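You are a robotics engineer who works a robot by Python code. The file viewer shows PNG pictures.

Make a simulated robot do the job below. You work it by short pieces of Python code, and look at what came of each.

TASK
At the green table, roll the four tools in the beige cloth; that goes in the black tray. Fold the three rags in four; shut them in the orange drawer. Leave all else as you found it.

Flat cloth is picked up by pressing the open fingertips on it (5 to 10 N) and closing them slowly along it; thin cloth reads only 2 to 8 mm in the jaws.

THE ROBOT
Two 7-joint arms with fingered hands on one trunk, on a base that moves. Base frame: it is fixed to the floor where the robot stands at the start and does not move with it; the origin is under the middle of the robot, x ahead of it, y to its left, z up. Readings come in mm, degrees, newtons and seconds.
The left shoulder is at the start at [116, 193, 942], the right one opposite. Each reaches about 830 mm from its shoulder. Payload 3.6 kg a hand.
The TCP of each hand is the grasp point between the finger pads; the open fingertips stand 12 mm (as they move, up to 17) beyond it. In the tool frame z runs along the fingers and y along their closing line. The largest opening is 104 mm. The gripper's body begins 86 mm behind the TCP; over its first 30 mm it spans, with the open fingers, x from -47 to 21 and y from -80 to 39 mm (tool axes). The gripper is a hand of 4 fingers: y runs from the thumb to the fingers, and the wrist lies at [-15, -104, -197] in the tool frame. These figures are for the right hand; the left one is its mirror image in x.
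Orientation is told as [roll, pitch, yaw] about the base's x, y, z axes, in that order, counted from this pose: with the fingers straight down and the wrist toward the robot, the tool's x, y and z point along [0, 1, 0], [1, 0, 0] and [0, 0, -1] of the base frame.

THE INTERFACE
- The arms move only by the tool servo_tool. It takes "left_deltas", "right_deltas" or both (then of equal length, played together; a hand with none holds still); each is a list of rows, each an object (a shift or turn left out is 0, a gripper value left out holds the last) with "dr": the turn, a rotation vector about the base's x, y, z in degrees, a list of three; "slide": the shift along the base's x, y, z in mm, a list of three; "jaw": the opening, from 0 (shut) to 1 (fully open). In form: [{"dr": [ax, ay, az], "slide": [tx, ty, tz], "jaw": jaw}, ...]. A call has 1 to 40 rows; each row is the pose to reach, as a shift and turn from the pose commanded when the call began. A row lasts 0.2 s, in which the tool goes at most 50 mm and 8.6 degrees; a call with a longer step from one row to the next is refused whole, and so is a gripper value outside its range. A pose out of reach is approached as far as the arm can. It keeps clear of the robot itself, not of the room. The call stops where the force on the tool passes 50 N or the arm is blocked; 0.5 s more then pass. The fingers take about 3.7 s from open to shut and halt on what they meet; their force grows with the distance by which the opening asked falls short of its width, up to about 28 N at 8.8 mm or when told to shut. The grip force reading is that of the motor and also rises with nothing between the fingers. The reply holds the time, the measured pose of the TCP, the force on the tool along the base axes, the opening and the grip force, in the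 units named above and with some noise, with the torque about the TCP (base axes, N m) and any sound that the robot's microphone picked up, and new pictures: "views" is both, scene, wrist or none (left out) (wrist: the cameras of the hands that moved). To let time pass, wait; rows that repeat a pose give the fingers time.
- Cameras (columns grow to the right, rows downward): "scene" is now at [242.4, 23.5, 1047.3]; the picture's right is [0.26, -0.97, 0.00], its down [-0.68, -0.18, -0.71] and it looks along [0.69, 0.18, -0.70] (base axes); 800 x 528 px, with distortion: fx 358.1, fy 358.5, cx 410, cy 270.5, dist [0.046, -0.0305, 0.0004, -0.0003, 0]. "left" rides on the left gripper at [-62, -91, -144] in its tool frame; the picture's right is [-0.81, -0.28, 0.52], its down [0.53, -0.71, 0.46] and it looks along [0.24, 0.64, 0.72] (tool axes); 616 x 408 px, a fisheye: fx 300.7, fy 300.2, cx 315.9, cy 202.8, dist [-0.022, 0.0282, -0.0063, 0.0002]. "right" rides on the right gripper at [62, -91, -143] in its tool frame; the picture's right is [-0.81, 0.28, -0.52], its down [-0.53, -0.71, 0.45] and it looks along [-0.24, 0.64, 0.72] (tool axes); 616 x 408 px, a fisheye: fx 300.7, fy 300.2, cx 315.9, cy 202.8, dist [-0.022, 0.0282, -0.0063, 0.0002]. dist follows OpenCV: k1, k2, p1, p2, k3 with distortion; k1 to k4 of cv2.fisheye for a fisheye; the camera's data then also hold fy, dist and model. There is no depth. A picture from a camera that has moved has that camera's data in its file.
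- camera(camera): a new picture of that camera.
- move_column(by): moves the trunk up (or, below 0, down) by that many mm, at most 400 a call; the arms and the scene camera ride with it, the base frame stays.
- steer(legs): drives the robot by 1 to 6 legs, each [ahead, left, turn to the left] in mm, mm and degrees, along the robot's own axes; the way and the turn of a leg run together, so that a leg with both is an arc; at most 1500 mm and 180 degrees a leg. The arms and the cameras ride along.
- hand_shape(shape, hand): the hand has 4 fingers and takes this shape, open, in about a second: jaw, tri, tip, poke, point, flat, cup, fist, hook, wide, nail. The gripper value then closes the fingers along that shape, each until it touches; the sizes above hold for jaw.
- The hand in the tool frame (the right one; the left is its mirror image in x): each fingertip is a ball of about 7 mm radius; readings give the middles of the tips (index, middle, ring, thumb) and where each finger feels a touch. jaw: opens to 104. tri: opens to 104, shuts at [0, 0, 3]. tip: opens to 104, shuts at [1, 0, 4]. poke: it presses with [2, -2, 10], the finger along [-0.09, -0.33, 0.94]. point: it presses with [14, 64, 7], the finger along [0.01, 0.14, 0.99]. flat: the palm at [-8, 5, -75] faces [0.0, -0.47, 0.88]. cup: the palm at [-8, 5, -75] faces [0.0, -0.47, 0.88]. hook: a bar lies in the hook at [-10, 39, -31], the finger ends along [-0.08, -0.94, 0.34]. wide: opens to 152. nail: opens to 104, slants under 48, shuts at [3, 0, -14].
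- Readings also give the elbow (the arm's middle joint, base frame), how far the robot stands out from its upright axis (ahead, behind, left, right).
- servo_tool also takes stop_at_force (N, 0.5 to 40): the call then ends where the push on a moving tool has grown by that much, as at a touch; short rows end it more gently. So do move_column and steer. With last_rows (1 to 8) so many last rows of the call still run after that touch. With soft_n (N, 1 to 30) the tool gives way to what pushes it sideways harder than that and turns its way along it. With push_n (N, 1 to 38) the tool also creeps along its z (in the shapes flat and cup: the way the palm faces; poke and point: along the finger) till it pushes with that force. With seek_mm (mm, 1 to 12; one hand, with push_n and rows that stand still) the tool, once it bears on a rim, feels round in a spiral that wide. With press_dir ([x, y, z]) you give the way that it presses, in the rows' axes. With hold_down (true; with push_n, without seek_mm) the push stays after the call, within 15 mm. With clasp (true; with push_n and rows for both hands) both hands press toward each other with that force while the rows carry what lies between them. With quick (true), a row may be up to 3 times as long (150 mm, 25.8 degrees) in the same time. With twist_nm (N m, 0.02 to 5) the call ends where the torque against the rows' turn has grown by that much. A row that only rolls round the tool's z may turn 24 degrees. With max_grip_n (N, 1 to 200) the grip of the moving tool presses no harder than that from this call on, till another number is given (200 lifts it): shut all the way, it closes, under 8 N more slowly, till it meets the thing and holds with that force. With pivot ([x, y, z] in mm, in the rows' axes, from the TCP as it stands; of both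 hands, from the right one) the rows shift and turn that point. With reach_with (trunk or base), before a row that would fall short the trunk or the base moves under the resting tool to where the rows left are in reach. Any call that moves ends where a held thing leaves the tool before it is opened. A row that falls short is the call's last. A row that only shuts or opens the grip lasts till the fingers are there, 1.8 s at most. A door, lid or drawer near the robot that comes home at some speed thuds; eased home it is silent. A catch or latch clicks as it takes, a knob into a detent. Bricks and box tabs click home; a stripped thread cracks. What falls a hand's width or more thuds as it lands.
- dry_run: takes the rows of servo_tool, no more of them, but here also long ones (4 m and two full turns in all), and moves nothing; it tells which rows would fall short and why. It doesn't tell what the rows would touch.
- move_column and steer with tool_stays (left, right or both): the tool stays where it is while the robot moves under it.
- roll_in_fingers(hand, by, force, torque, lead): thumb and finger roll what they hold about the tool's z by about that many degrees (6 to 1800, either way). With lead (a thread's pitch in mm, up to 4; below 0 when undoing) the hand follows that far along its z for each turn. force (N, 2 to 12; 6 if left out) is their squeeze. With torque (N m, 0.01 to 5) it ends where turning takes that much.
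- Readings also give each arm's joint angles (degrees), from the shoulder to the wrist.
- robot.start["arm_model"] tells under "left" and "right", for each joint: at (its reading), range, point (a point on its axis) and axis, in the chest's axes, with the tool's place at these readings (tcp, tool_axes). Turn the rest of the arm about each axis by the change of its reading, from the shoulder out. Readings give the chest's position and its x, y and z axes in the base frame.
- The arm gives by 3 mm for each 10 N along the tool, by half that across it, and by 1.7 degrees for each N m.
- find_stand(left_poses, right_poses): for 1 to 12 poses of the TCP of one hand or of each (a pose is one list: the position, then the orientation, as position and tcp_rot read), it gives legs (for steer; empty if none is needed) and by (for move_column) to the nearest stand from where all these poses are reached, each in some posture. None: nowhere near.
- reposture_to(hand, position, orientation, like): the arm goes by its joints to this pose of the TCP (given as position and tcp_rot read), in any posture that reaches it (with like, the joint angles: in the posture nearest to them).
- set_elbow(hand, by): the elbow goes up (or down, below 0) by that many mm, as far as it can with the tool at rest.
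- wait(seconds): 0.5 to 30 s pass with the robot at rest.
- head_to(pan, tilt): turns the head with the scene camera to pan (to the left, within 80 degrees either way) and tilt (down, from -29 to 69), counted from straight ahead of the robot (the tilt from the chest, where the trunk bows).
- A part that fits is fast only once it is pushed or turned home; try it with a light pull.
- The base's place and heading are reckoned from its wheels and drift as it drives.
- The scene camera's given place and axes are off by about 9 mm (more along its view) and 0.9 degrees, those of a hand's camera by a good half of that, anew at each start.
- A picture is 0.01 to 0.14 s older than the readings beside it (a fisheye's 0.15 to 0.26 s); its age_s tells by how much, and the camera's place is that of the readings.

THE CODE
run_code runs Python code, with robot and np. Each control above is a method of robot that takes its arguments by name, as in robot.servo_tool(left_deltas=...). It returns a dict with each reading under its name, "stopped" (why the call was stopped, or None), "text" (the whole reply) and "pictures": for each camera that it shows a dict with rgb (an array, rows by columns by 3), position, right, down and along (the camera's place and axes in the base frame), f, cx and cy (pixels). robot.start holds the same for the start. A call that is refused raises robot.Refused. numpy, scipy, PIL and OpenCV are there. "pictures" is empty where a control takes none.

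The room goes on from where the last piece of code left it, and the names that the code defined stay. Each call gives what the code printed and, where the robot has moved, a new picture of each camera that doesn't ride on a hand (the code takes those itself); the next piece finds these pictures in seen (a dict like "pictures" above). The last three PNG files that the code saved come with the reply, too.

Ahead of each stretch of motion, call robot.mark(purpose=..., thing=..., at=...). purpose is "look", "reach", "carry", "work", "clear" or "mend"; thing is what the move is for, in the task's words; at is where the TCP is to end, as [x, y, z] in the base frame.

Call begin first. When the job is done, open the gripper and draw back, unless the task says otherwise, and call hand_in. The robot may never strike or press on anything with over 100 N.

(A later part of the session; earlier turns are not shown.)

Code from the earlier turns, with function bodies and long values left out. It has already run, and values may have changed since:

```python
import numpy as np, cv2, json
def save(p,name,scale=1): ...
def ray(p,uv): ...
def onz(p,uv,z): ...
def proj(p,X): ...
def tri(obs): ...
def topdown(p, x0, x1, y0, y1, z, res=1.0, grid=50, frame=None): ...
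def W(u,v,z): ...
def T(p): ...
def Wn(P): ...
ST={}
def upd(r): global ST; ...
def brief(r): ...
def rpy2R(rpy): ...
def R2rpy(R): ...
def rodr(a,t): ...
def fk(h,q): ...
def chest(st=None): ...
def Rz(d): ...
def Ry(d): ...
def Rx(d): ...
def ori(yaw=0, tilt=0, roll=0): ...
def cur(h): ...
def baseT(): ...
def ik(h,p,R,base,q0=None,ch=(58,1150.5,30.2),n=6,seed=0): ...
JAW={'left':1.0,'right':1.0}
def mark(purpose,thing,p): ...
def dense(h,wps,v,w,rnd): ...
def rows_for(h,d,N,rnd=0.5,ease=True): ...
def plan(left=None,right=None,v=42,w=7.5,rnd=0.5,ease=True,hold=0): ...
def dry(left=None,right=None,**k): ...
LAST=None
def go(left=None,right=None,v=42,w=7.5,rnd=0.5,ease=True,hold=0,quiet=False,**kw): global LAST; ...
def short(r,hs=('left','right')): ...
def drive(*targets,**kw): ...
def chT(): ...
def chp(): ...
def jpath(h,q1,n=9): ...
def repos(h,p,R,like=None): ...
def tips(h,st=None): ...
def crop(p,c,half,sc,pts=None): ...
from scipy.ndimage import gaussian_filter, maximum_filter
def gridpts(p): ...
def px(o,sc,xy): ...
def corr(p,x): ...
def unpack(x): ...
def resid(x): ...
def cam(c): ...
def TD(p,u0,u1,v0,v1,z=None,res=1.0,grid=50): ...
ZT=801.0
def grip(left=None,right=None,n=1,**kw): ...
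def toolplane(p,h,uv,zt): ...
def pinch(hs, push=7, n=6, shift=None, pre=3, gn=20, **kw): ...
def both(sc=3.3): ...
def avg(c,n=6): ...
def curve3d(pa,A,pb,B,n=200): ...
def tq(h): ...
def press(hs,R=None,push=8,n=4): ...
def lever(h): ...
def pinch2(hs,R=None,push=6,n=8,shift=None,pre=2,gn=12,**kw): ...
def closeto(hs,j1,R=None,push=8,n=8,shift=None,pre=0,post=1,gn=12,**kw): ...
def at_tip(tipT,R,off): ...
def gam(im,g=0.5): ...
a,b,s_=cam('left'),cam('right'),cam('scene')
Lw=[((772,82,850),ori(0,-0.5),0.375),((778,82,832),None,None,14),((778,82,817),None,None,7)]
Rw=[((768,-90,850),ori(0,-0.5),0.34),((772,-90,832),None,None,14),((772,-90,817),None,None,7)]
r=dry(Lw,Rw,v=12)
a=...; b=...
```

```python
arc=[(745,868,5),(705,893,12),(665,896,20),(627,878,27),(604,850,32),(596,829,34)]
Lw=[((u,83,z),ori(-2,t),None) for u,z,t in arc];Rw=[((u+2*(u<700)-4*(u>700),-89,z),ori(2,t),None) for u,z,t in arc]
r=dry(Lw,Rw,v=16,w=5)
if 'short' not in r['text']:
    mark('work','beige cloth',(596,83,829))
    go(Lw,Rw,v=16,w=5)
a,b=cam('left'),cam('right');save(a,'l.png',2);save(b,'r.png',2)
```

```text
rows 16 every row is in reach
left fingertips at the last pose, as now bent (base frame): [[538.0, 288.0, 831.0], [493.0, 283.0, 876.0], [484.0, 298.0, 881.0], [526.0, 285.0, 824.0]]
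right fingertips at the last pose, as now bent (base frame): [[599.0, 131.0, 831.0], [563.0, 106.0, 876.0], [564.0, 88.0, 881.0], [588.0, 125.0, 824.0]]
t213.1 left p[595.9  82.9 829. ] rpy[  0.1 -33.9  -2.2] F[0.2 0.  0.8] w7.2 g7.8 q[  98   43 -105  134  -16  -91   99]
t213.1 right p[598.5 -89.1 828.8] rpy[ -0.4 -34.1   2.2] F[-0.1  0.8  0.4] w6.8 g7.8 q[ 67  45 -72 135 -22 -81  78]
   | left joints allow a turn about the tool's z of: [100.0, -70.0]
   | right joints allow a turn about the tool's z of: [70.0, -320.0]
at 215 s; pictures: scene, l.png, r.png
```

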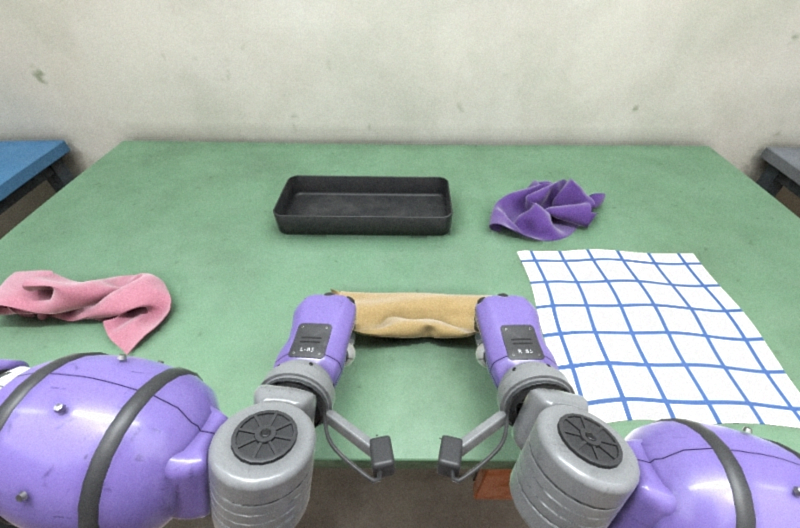

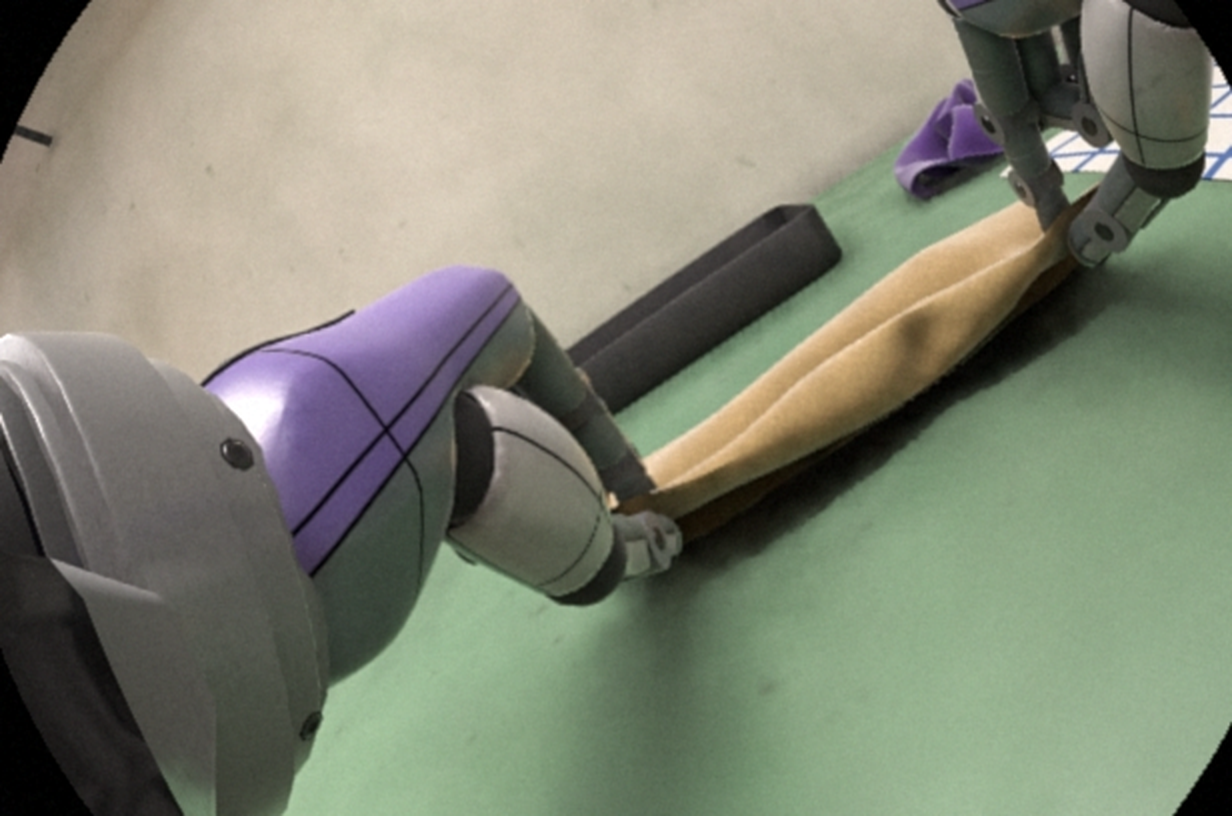

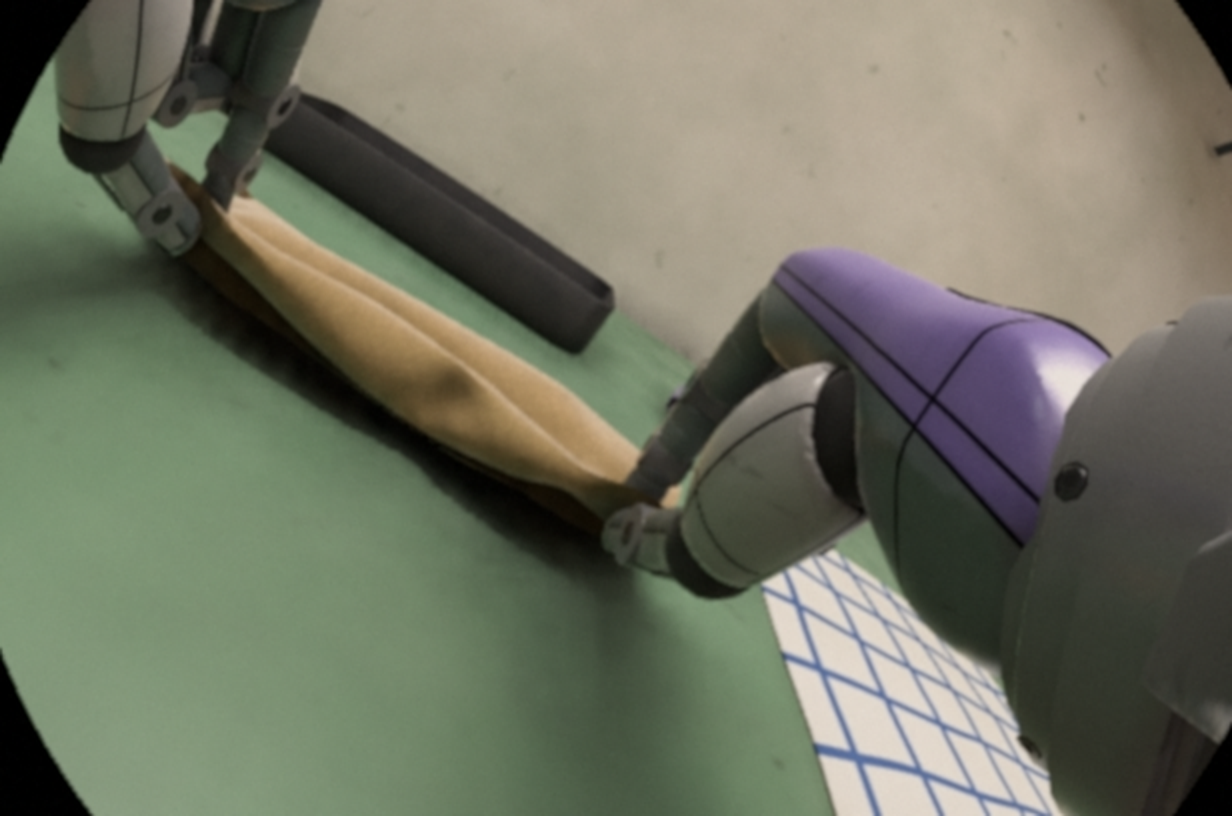

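```python
s_=avg('scene',4);save(TD(s_,540,740,-140,140,ZT+22,0.25,25),'t0.png')
```

```text
at 219 s; pictures: t0.png
```

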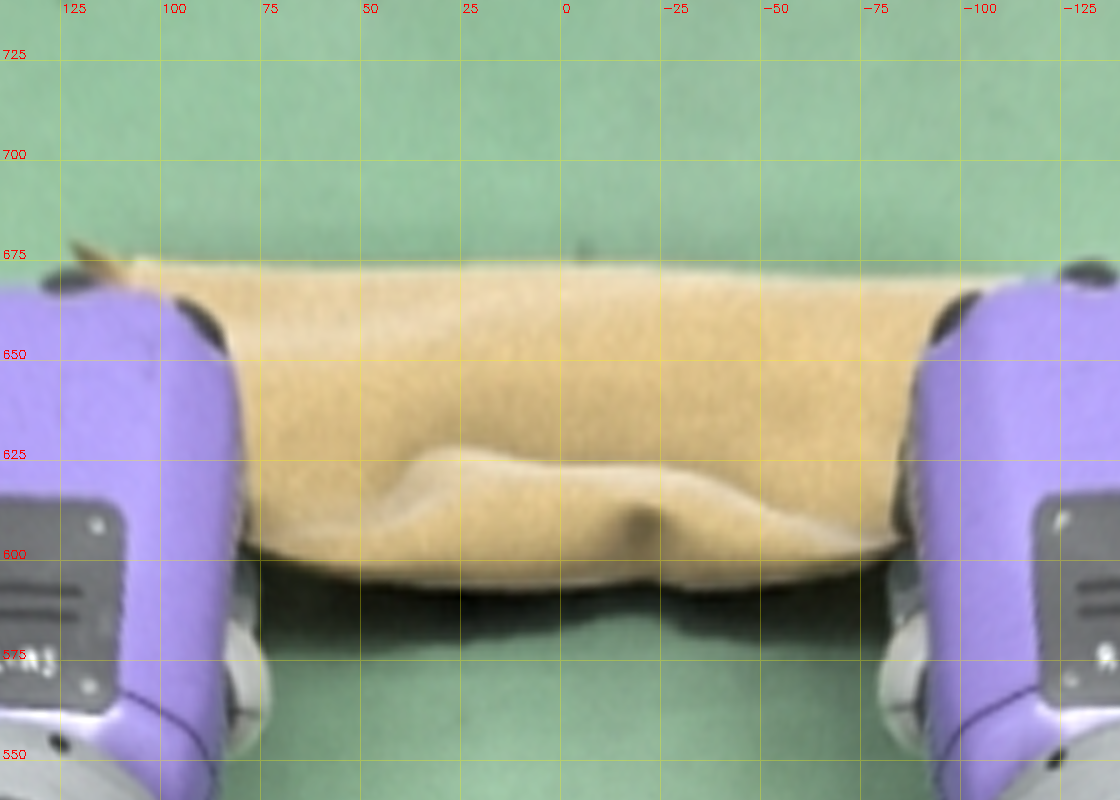

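```python
go([((583,83,826.5),ori(-2,30),None)],[((585,-89,826.5),ori(2,30),None)],v=6)
seq=[(574,824,14,0.17),(552,823,-8,0.28),(522,823,-14,0.3),(510,850,-8,0.35)]
Lw=[((u,83,z),ori(-2,t),j) for u,z,t,j in seq];Rw=[((u+2,-89,z),ori(2,t),j) for u,z,t,j in seq]
r=dry(Lw,Rw,v=9,w=5,rnd=0.3)
if 'short' not in r['text']:
    grip(0.1,0.1)
    go(Lw,Rw,v=9,w=5,rnd=0.3)
a,b=cam('left'),cam('right');save(a,'l.png',2);save(b,'r.png',2)
```

```text
t220.3 left p[583.7  82.9 826.8] rpy[ -0.  -30.2  -1.8] F[ 0.4 -0.   0.8] w7.2 g8.1 q[  98   43 -103  136  -11  -93   98]
t220.3 right p[584.8 -88.9 825.9] rpy[ -0.1 -30.    2.1] F[0.2 1.1 0.4] w7.6 g7.9 q[ 67  45 -70 137 -17 -84  76]
   | left joints allow a turn about the tool's z of: [90.0, -30.0]
   | right joints allow a turn about the tool's z of: [70.0, -320.0]
rows 16 every row is in reach
left fingertips at the last pose, as now bent (base frame): [[456.0, 258.0, 846.0], [451.0, 266.0, 908.0], [446.0, 282.0, 915.0], [443.0, 254.0, 848.0]]
right fingertips at the last pose, as now bent (base frame): [[517.0, 99.0, 847.0], [520.0, 91.0, 909.0], [525.0, 75.0, 916.0], [505.0, 94.0, 849.0]]
t221.7 left p[583.8  82.8 826.6] rpy[ -0.  -30.2  -1.8] F[0.4 0.1 0.6] w10.1 g0.1 q[  98   43 -103  136  -11  -93   98]
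t221.7 right p[584.9 -89.  826.1] rpy[ -0.2 -30.    2.1] F[-0.   0.9  0.5] w9.4 g0.0 q[ 67  45 -70 137 -17 -84  76]
   | left joints allow a turn about the tool's z of: [90.0, -30.0]
   | right joints allow a turn about the tool's z of: [70.0, -320.0]
t225.7 left p[509.4  83.1 849.7] rpy[ 0.   7.9 -1.8] F[ 0.   0.1 -0.2] w35.6 g0.0 q[109  43 -87 138  50 -94  91]
t225.7 right p[511.8 -89.5 849.9] rpy[0.2 8.  1.9] F[ 0.5 -0.1 -0.4] w35.6 g0.1 q[  84   41  -59  139   42 -107   74]
   | left joints allow a turn about the tool's z of: [250.0, -80.0]
   | right joints allow a turn about the tool's z of: [80.0, -250.0]
at 226 s; pictures: scene, l.png, r.png
```

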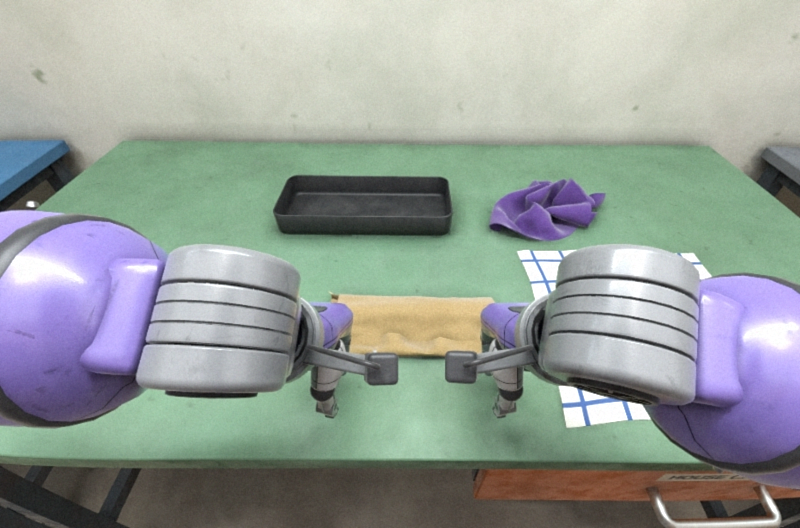

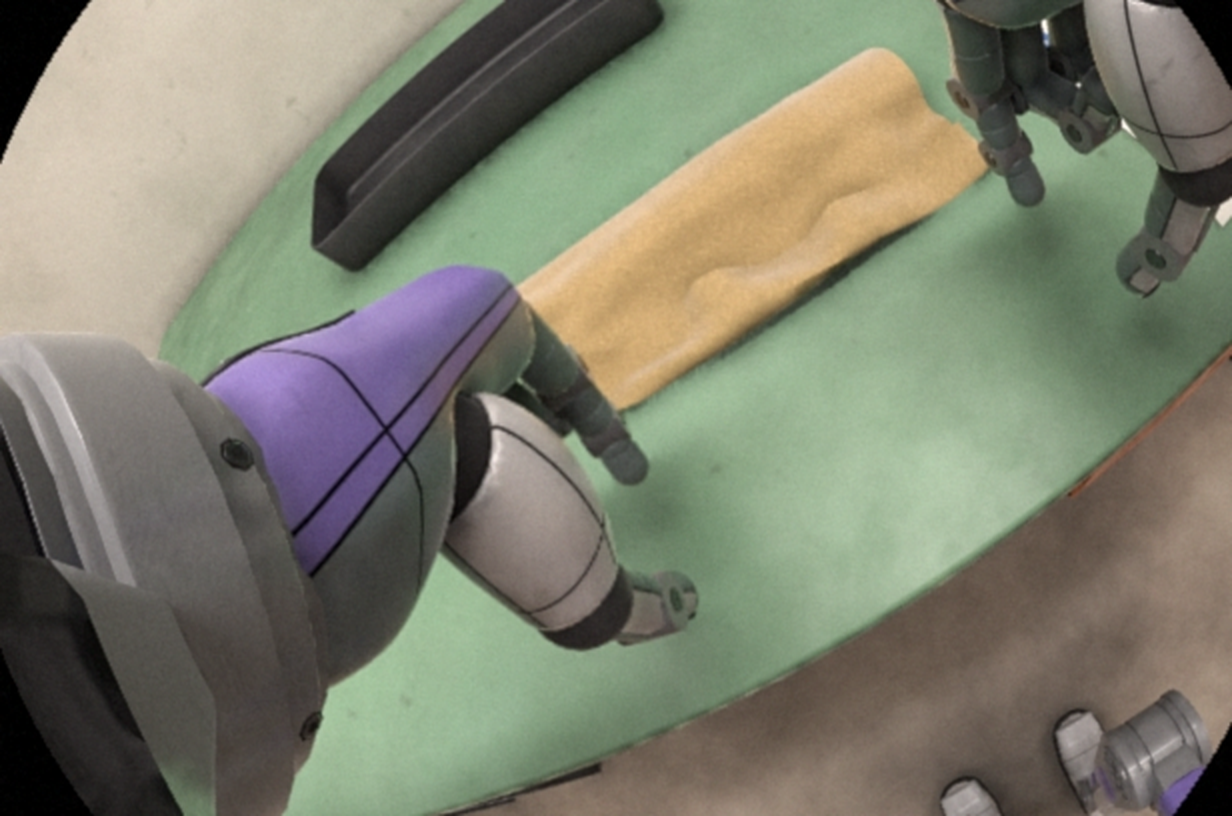

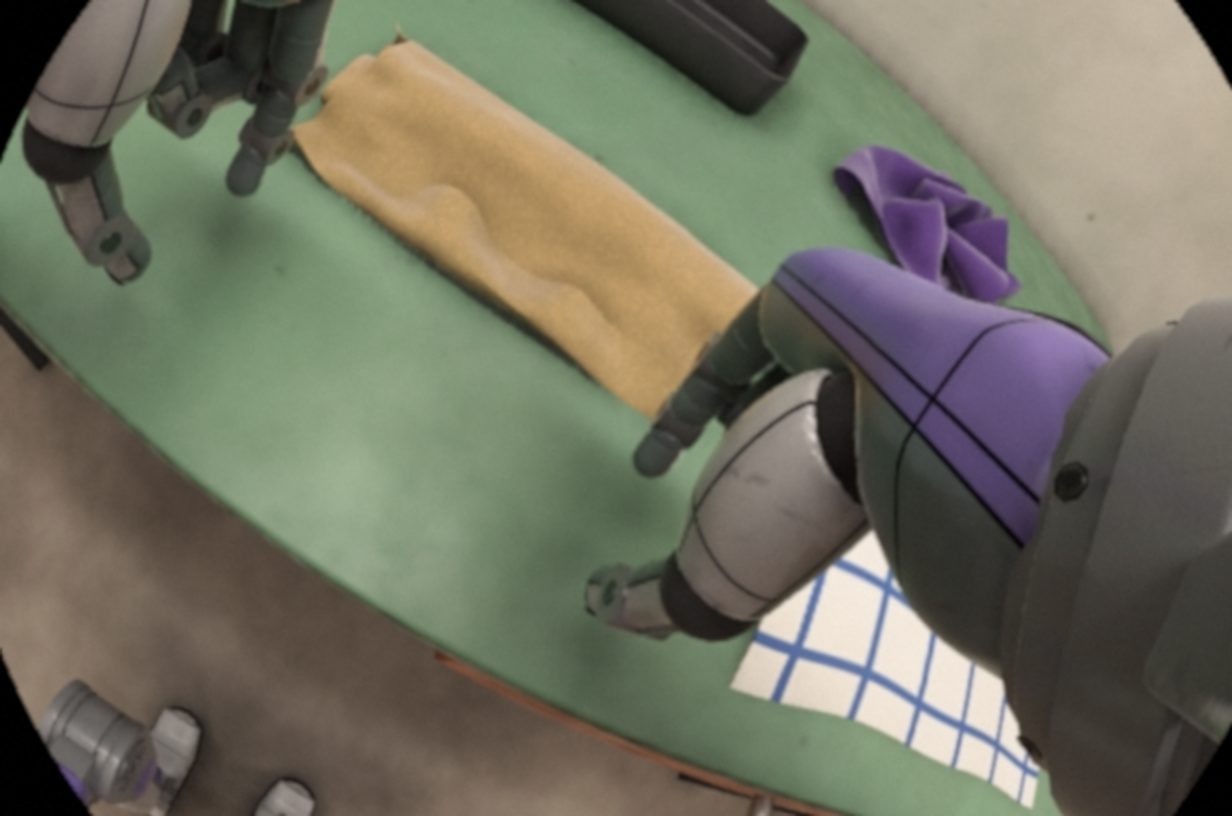

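```python
a,b,s_=avg('left',4),avg('right',4),avg('scene',4)
def enh(im,k=2.5):
    f=im.astype(float);g=gaussian_filter(f,(14,14,0));return np.clip(g+k*(gaussian_filter(f,(1.2,1.2,0))-g),0,255).astype(np.uint8)
save(np.vstack([enh(TD(p,540,700,-140,140,ZT+10,0.28,0)) for p in(a,b)]),'t0.png');save(enh(TD(s_,540,700,-140,140,ZT+10,0.28,25)),'t1.png')
```

```text
at 226 s; pictures: t0.png, t1.png
```

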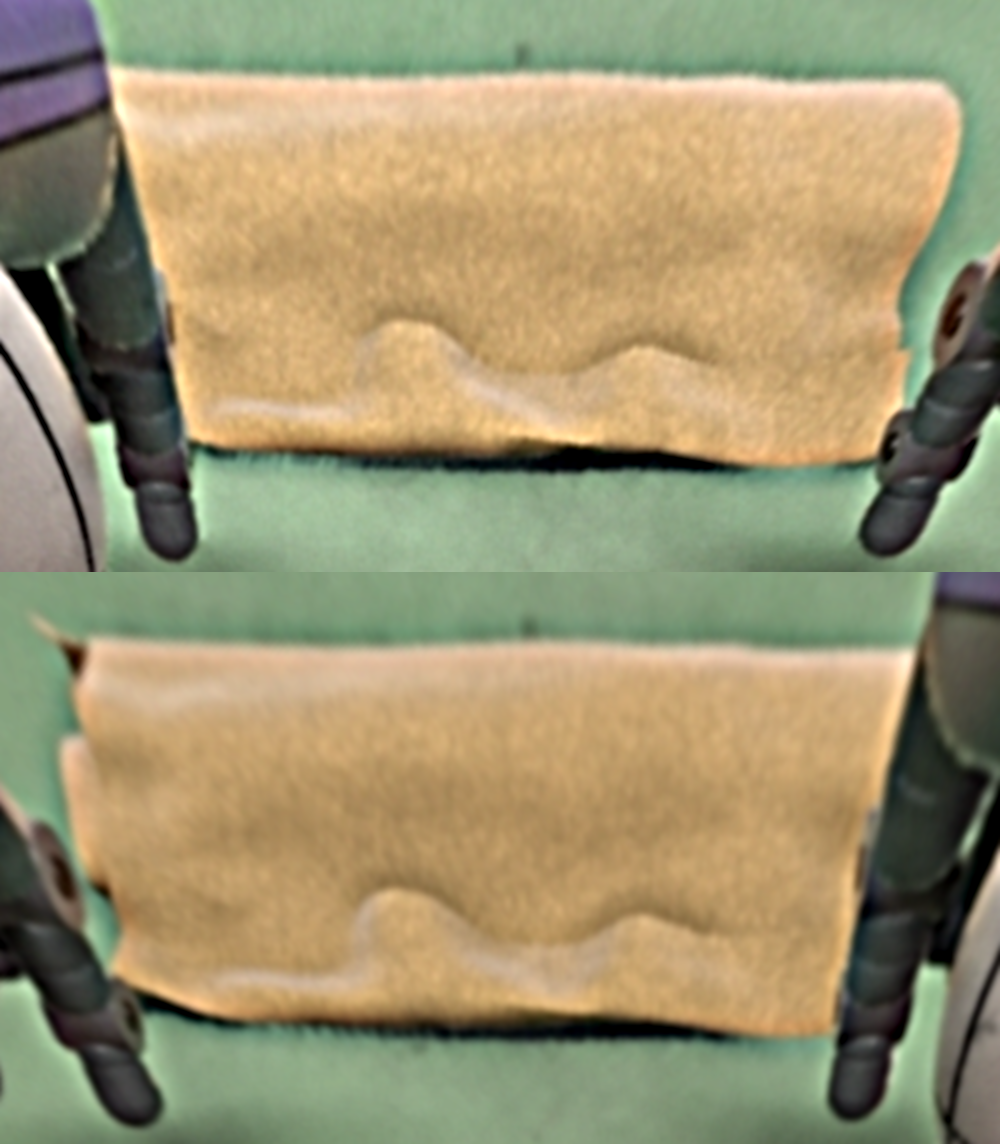

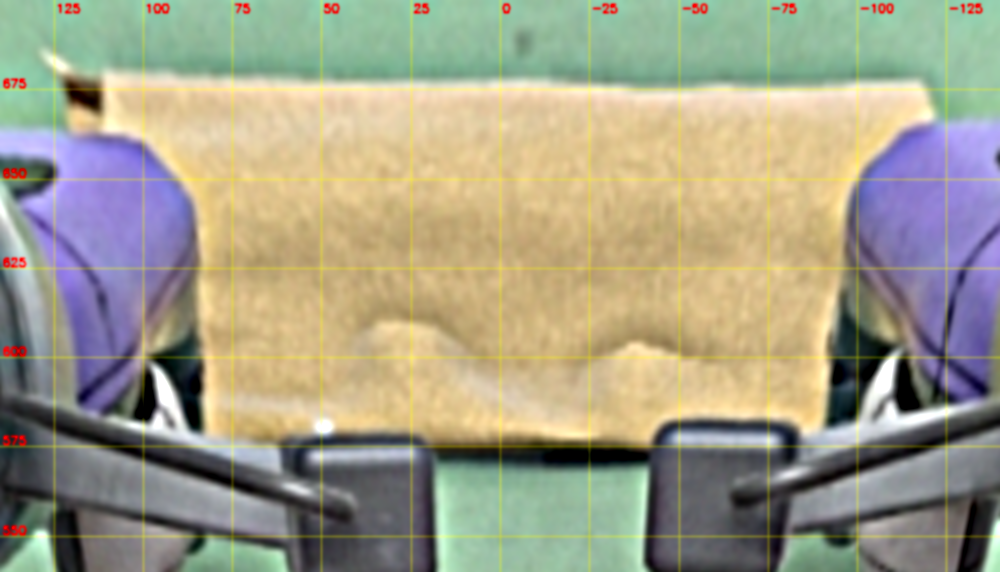

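```python
mark('mend','beige cloth',(588,26,822))
go([((560,50,862),ori(-2,-5),0.27),((588,26,850),ori(0,-5),0.27,20),((588,26,822),None,None,7)],[((560,-190,880),ori(15,0),0.5)],v=25,hold=1)
a,b=cam('left'),cam('right');save(np.hstack([crop(a,(330,250),(110,110),3.5)[0],crop(b,(130,130),(110,110),3.5)[0]]),'c.png')
```

```text
t228.2 left p[588.5  26.3 822.2] rpy[-0.1  5.4 -0.1] F[ 0.1  0.1 -0.2] w29.9 g0.2 q[108  30 -89 118  45 -89  88]
t228.2 right p[ 560.  -190.1  880.3] rpy[-0.1  0.4 15. ] F[ 0.2 -0.1 -0.3] w51.1 g0.0 q[ 79  66 -47 135  54 -77  46]
   | left joints allow a turn about the tool's z of: [230.0, -100.0]
   | right joints allow a turn about the tool's z of: [110.0, -220.0]
at 228 s; pictures: scene, c.png
```

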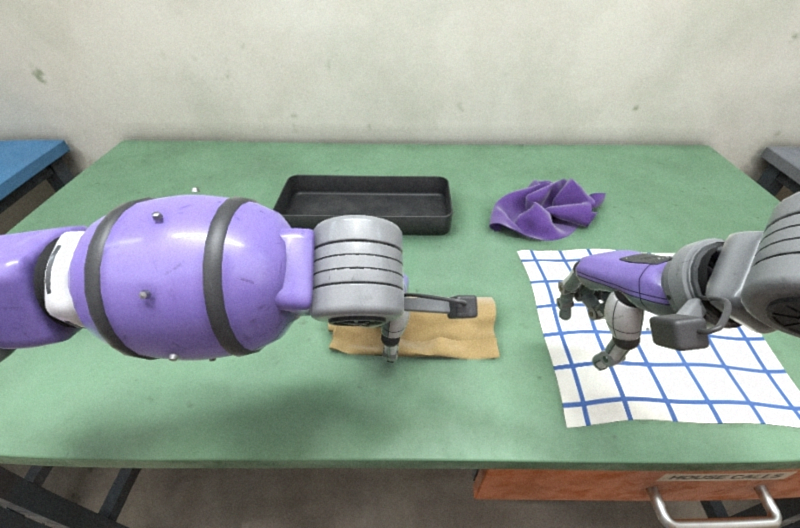

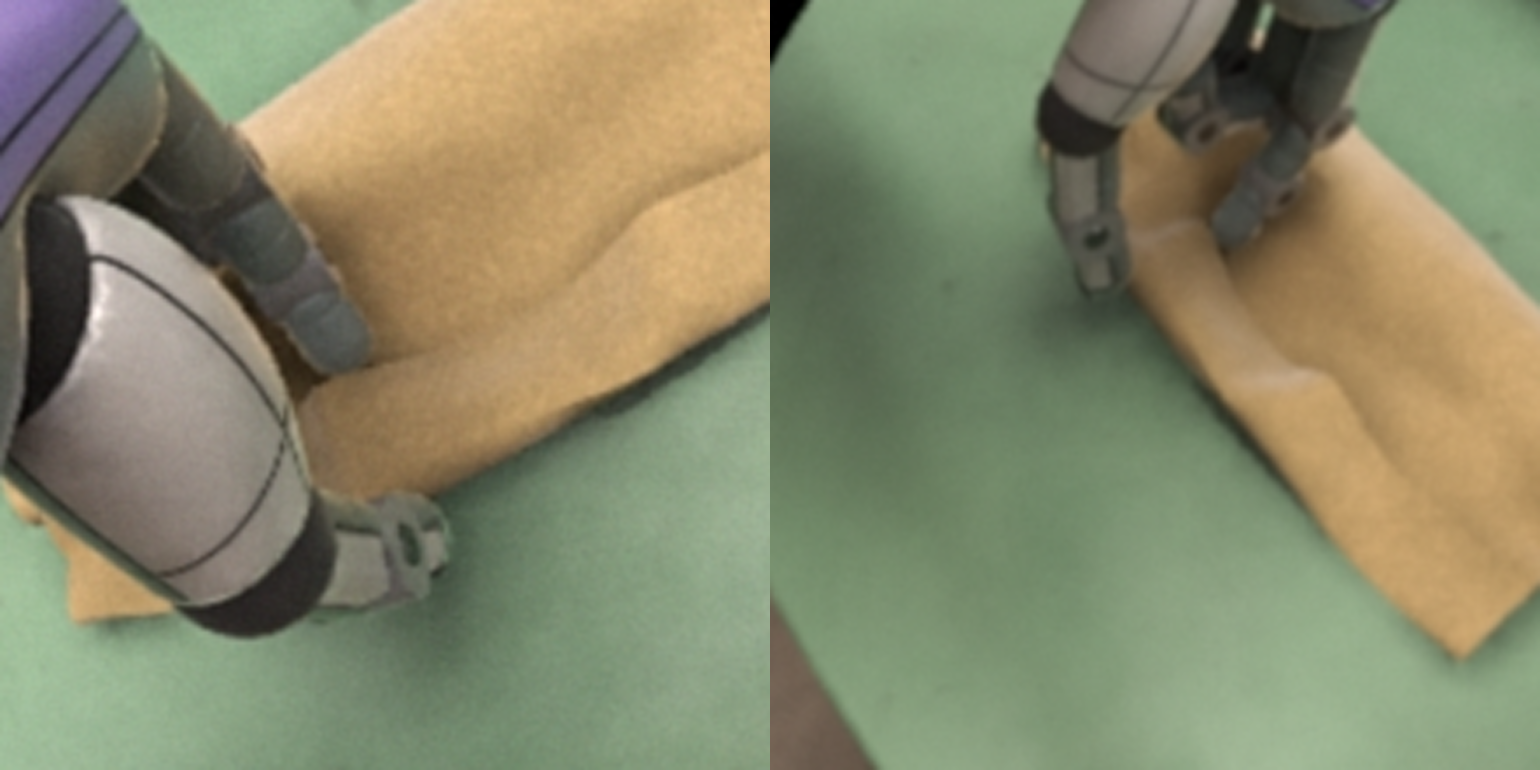

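```python
go([((576,26,823),None,0.0)],v=2.5,ease=False,hold=2,max_grip_n=6)
a,b=cam('left'),cam('right');save(np.hstack([crop(a,(330,250),(110,110),3.5)[0],crop(b,(130,130),(110,110),3.5)[0]]),'c.png')
print(ST['left_fingertips'])
```

```text
t230.1 left p[575.6  26.3 823.1] rpy[-0.1  5.4 -0.1] F[ 0.1  0.2 -0.1] w0.0 g2.9 q[108  30 -90 120  44 -90  90]
   | left joints allow a turn about the tool's z of: [230.0, -120.0]
[[-1.9, 2.3, 4.1], [8.9, -4.0, -46.9], [24.8, -7.3, -55.5], [0.1, -9.0, 5.0]]
at 230 s; pictures: scene, c.png
```

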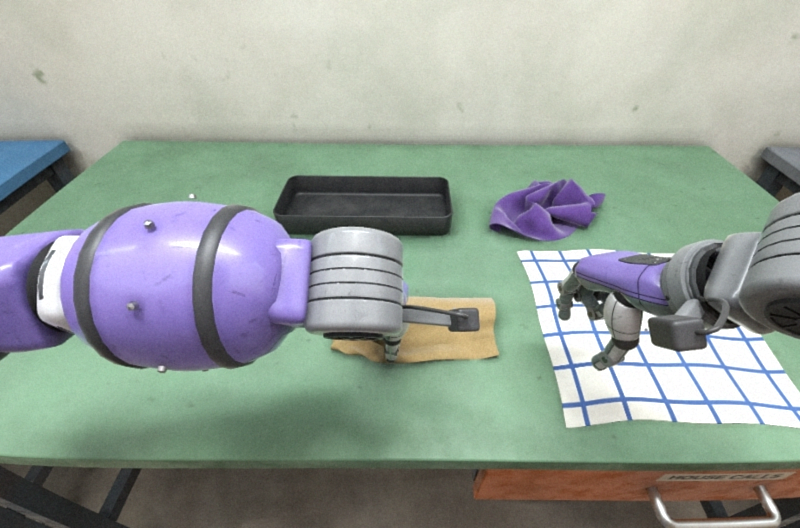

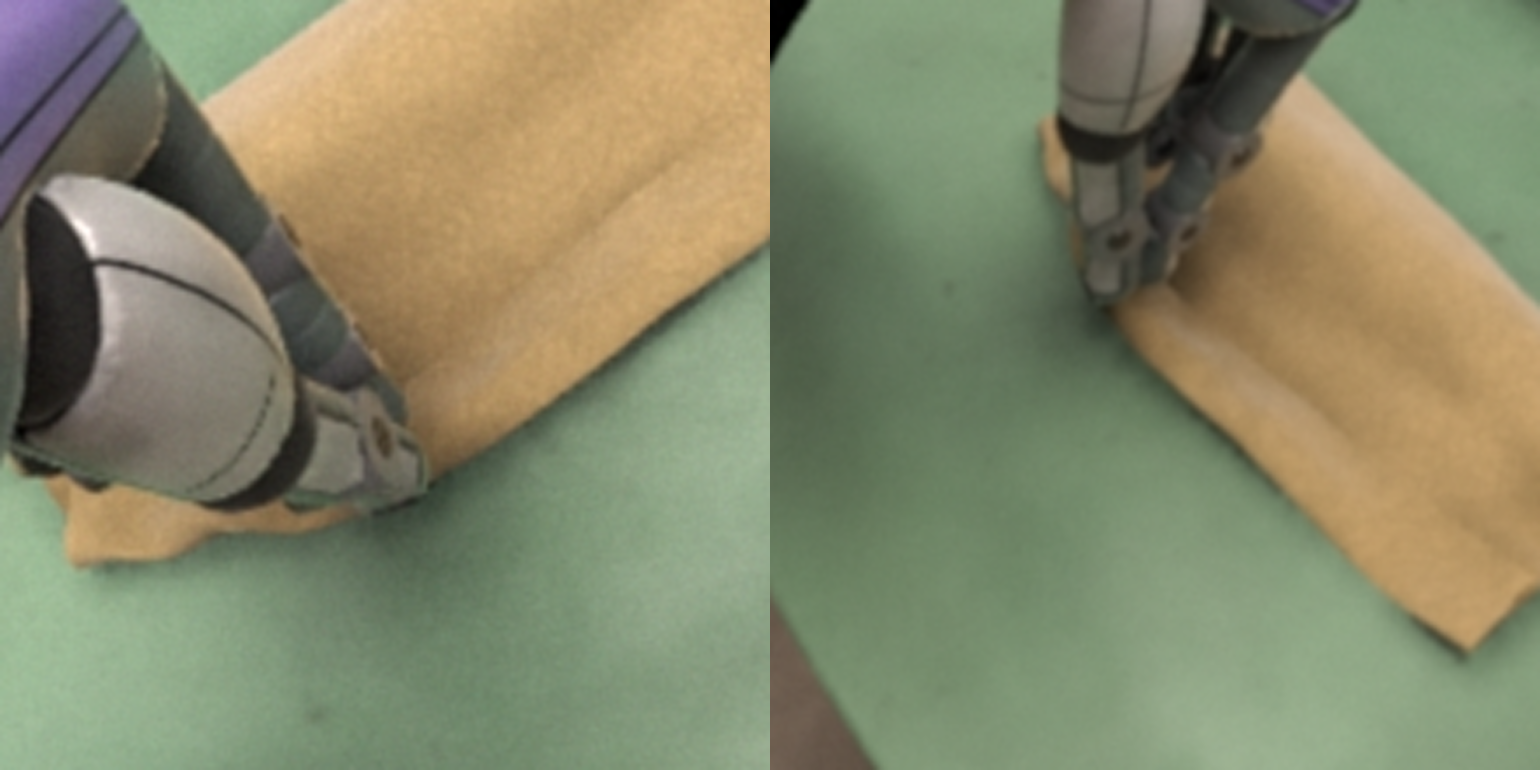

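```python
mark('reach','roll of tools in the beige cloth',(642,97,817))
Lw=[((580,28,850),None,0.1,15),((642,97,865),ori(0,0),0.64)]
Rw=[((642,-92,865),ori(0,0),0.64)]
go(Lw,Rw,v=25,hold=3)
a,b,s_=avg('left',3),avg('right',3),cam('scene')
save(np.vstack([enh(TD(p,540,700,-140,140,ZT+8,0.28,25),1.8) for p in(a,b)]),'t0.png')
print(ST['left_fingertips'],ST['right_fingertips'])
```

```text
t232.8 left p[642.7  97.5 864.9] rpy[-0.  -0.3 -0.1] F[ 0.1 -0.   0.1] w68.4 g0.0 q[112  42 -86 117  46 -82  77]
t232.8 right p[641.9 -91.4 865.4] rpy[ 0.3 -0.2  0.1] F[ 0.2 -0.1  0.2] w66.6 g0.1 q[ 88  36 -57 117  35 -95  61]
   | left joints allow a turn about the tool's z of: [220.0, -110.0]
   | right joints allow a turn about the tool's z of: [110.0, -220.0]
[[0.3, 39.4, 4.1], [8.9, -2.9, -47.1], [24.8, -7.3, -55.5], [0.0, -40.4, 3.2]] [[0.5, 40.2, 4.3], [-8.5, -3.4, -47.6], [-25.7, -6.5, -56.3], [-0.2, -40.7, 3.2]]
at 233 s; pictures: scene, t0.png
```

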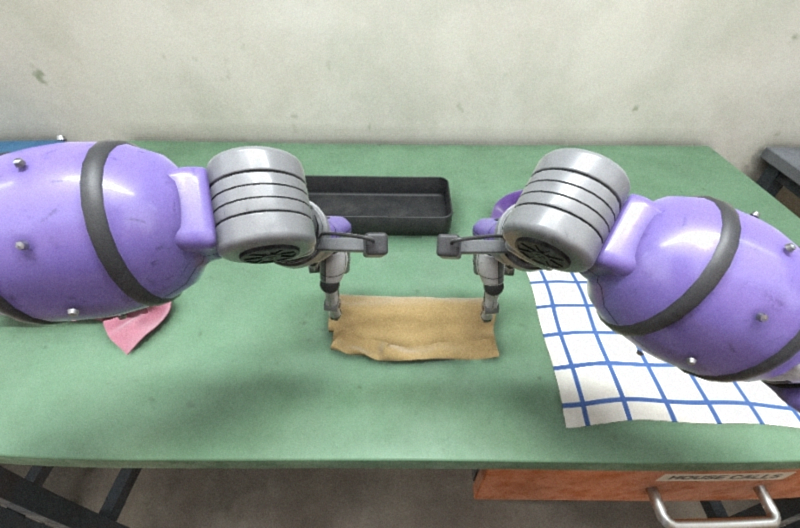

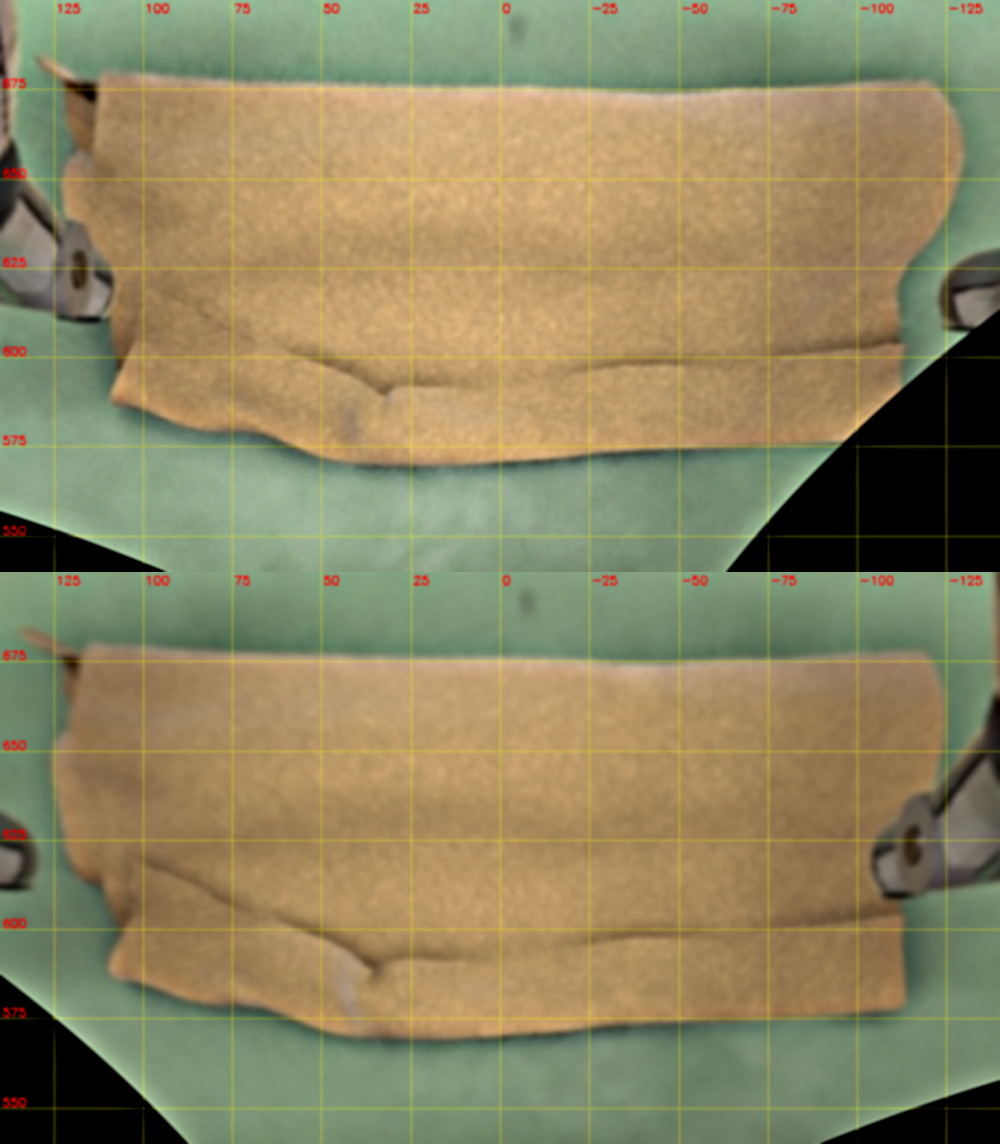

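```python
go([((642.5,96,835),ori(0,-0.3),None),((642.5,96,818),None,None,7)],[((643.5,-92,835),ori(0,-0.3),None),((643.5,-92,818),None,None,7)],v=16)
press(['left','right'],push=5)
closeto(['left','right'],0.0,n=14,post=3,push=5,gn=10)
a,b=cam('left'),cam('right');save(a,'l.png',2);save(b,'r.png',2)
```

```text
t234.5 left p[642.4  95.2 817.7] rpy[-0.1  0.2 -0.1] F[0.2 0.2 0.2] w68.8 g6.2 q[108  41 -90 115  40 -78  80]
t234.5 right p[644.1 -92.3 817.7] rpy[-0.2  0.3  0.2] F[ 0.1 -0.   0.4] w67.0 g0.0 q[ 84  36 -60 114  30 -89  61]
   | left joints allow a turn about the tool's z of: [210.0, -110.0]
   | right joints allow a turn about the tool's z of: [110.0, -210.0]
t236.2 left p[642.7  94.9 813. ] rpy[-0.1  0.1 -0.1] F[-0.5  0.5  6. ] w43.6 g0.7 q[108  41 -90 114  40 -77  80]
t236.2 right p[644.1 -92.3 812.1] rpy[-0.1  0.3  0.1] F[-0.2  0.1  5.4] w66.6 g0.1 q[ 83  36 -60 114  30 -88  61]
   | left_touch: [[-5.1, 29.7, 11.8], -, -, -]
   | right_touch: [[3.9, 43.8, 11.6], -, -, -]
   | left joints allow a turn about the tool's z of: [210.0, -110.0]
   | right joints allow a turn about the tool's z of: [110.0, -210.0]
left lever (array([  0.1, -11.2]), array([ 0.5, -0.5, -6. ]))
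right lever (array([ 0.5, -1.3]), array([ 0.1, -0.2, -5.4]))
t248.2 left p[642.   94.6 812.2] rpy[-0.2  0.5 -0.1] F[ 0.4 -1.3  4.9] w10.1 g9.7 q[107  41 -89 114  40 -77  79]
t248.2 right p[643.6 -92.  811.7] rpy[-0.1  0.1  0.2] F[0.4 0.7 5.7] w10.4 g10.1 q[ 83  36 -60 114  29 -88  61]
   | left joints allow a turn about the tool's z of: [210.0, -110.0]
   | right joints allow a turn about the tool's z of: [110.0, -210.0]
left tips [[-1.0, 8.8, 3.7], [8.6, -2.8, -59.4], [24.3, -4.4, -66.6], [-1.3, -7.9, 1.9]] lever (array([  4.8, -17.5]), array([-1.3,  0.3, -4.9]))
right tips [[2.2, 8.2, 3.0], [-7.6, -1.5, -59.9], [-25.1, -4.7, -65.5], [0.9, -7.1, 1.4]] lever (array([ 0.9, -1.7]), array([ 0.7,  0.4, -5.7]))
at 250 s; pictures: scene, l.png, r.png
```

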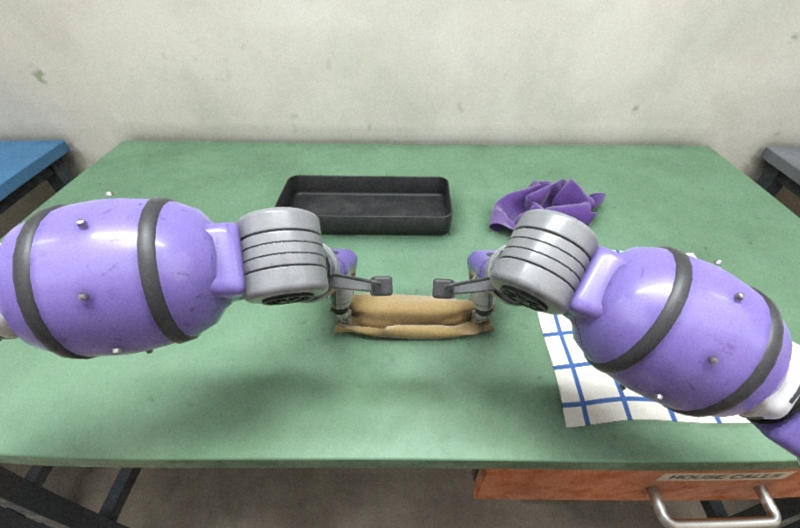

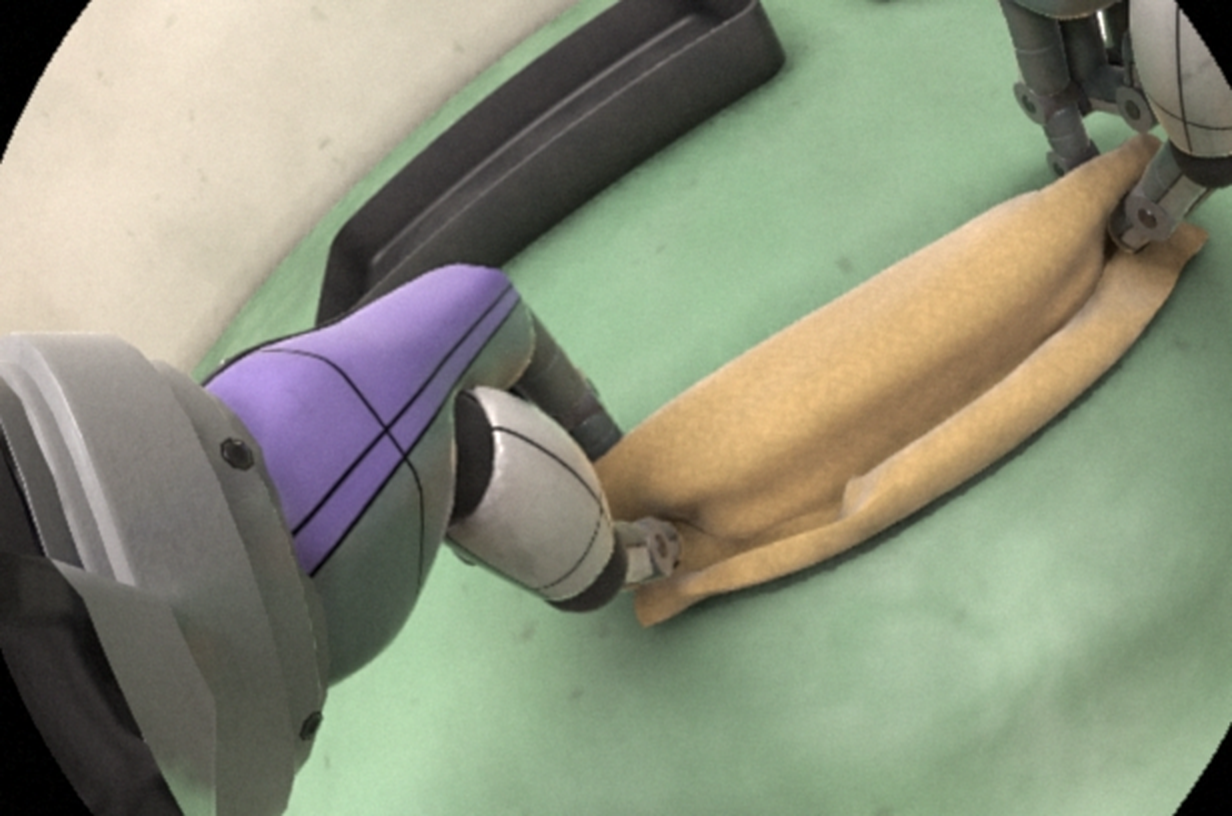

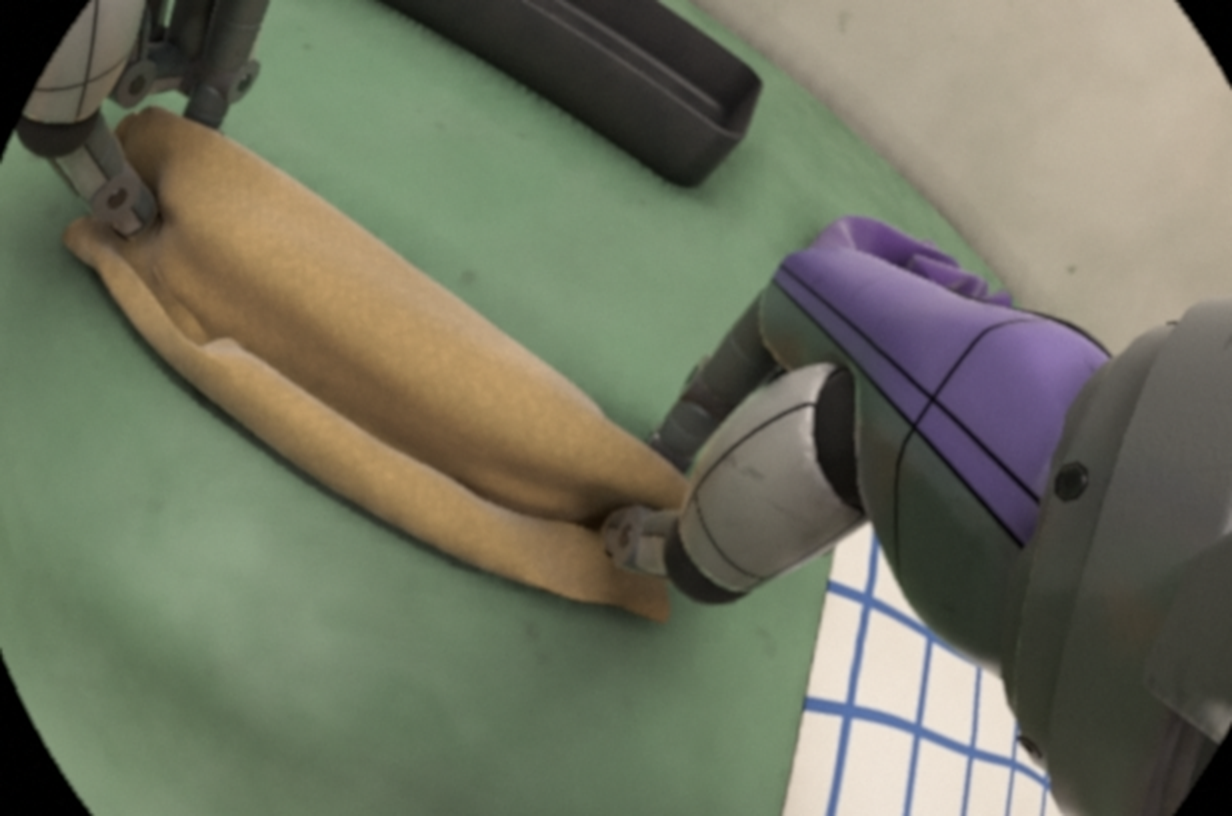

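```python
mark('carry','roll of tools in the beige cloth',(893,90,825))
pl,_=cur('left');pr,_=cur('right')
go([(pl+[0,0,45],None,None)],[(pr+[0,0,45],None,None)],v=6,hold=1)
a,b=cam('left'),cam('right');save(a,'l.png',2);save(b,'r.png',2)
```

```text
t252.5 left p[642.3  95.2 855. ] rpy[-0.1  0.6 -0.1] F[ 0.2 -0.4 -0.4] w10.1 g10.0 q[111  41 -86 116  45 -81  77]
t252.5 right p[643.9 -92.  855. ] rpy[-0.2  0.2  0.2] F[ 0.   0.4 -0.2] w7.6 g10.4 q[ 87  36 -56 116  34 -94  60]
   | left joints allow a turn about the tool's z of: [220.0, -110.0]
   | right joints allow a turn about the tool's z of: [110.0, -220.0]
at 254 s; pictures: scene, l.png, r.png
```

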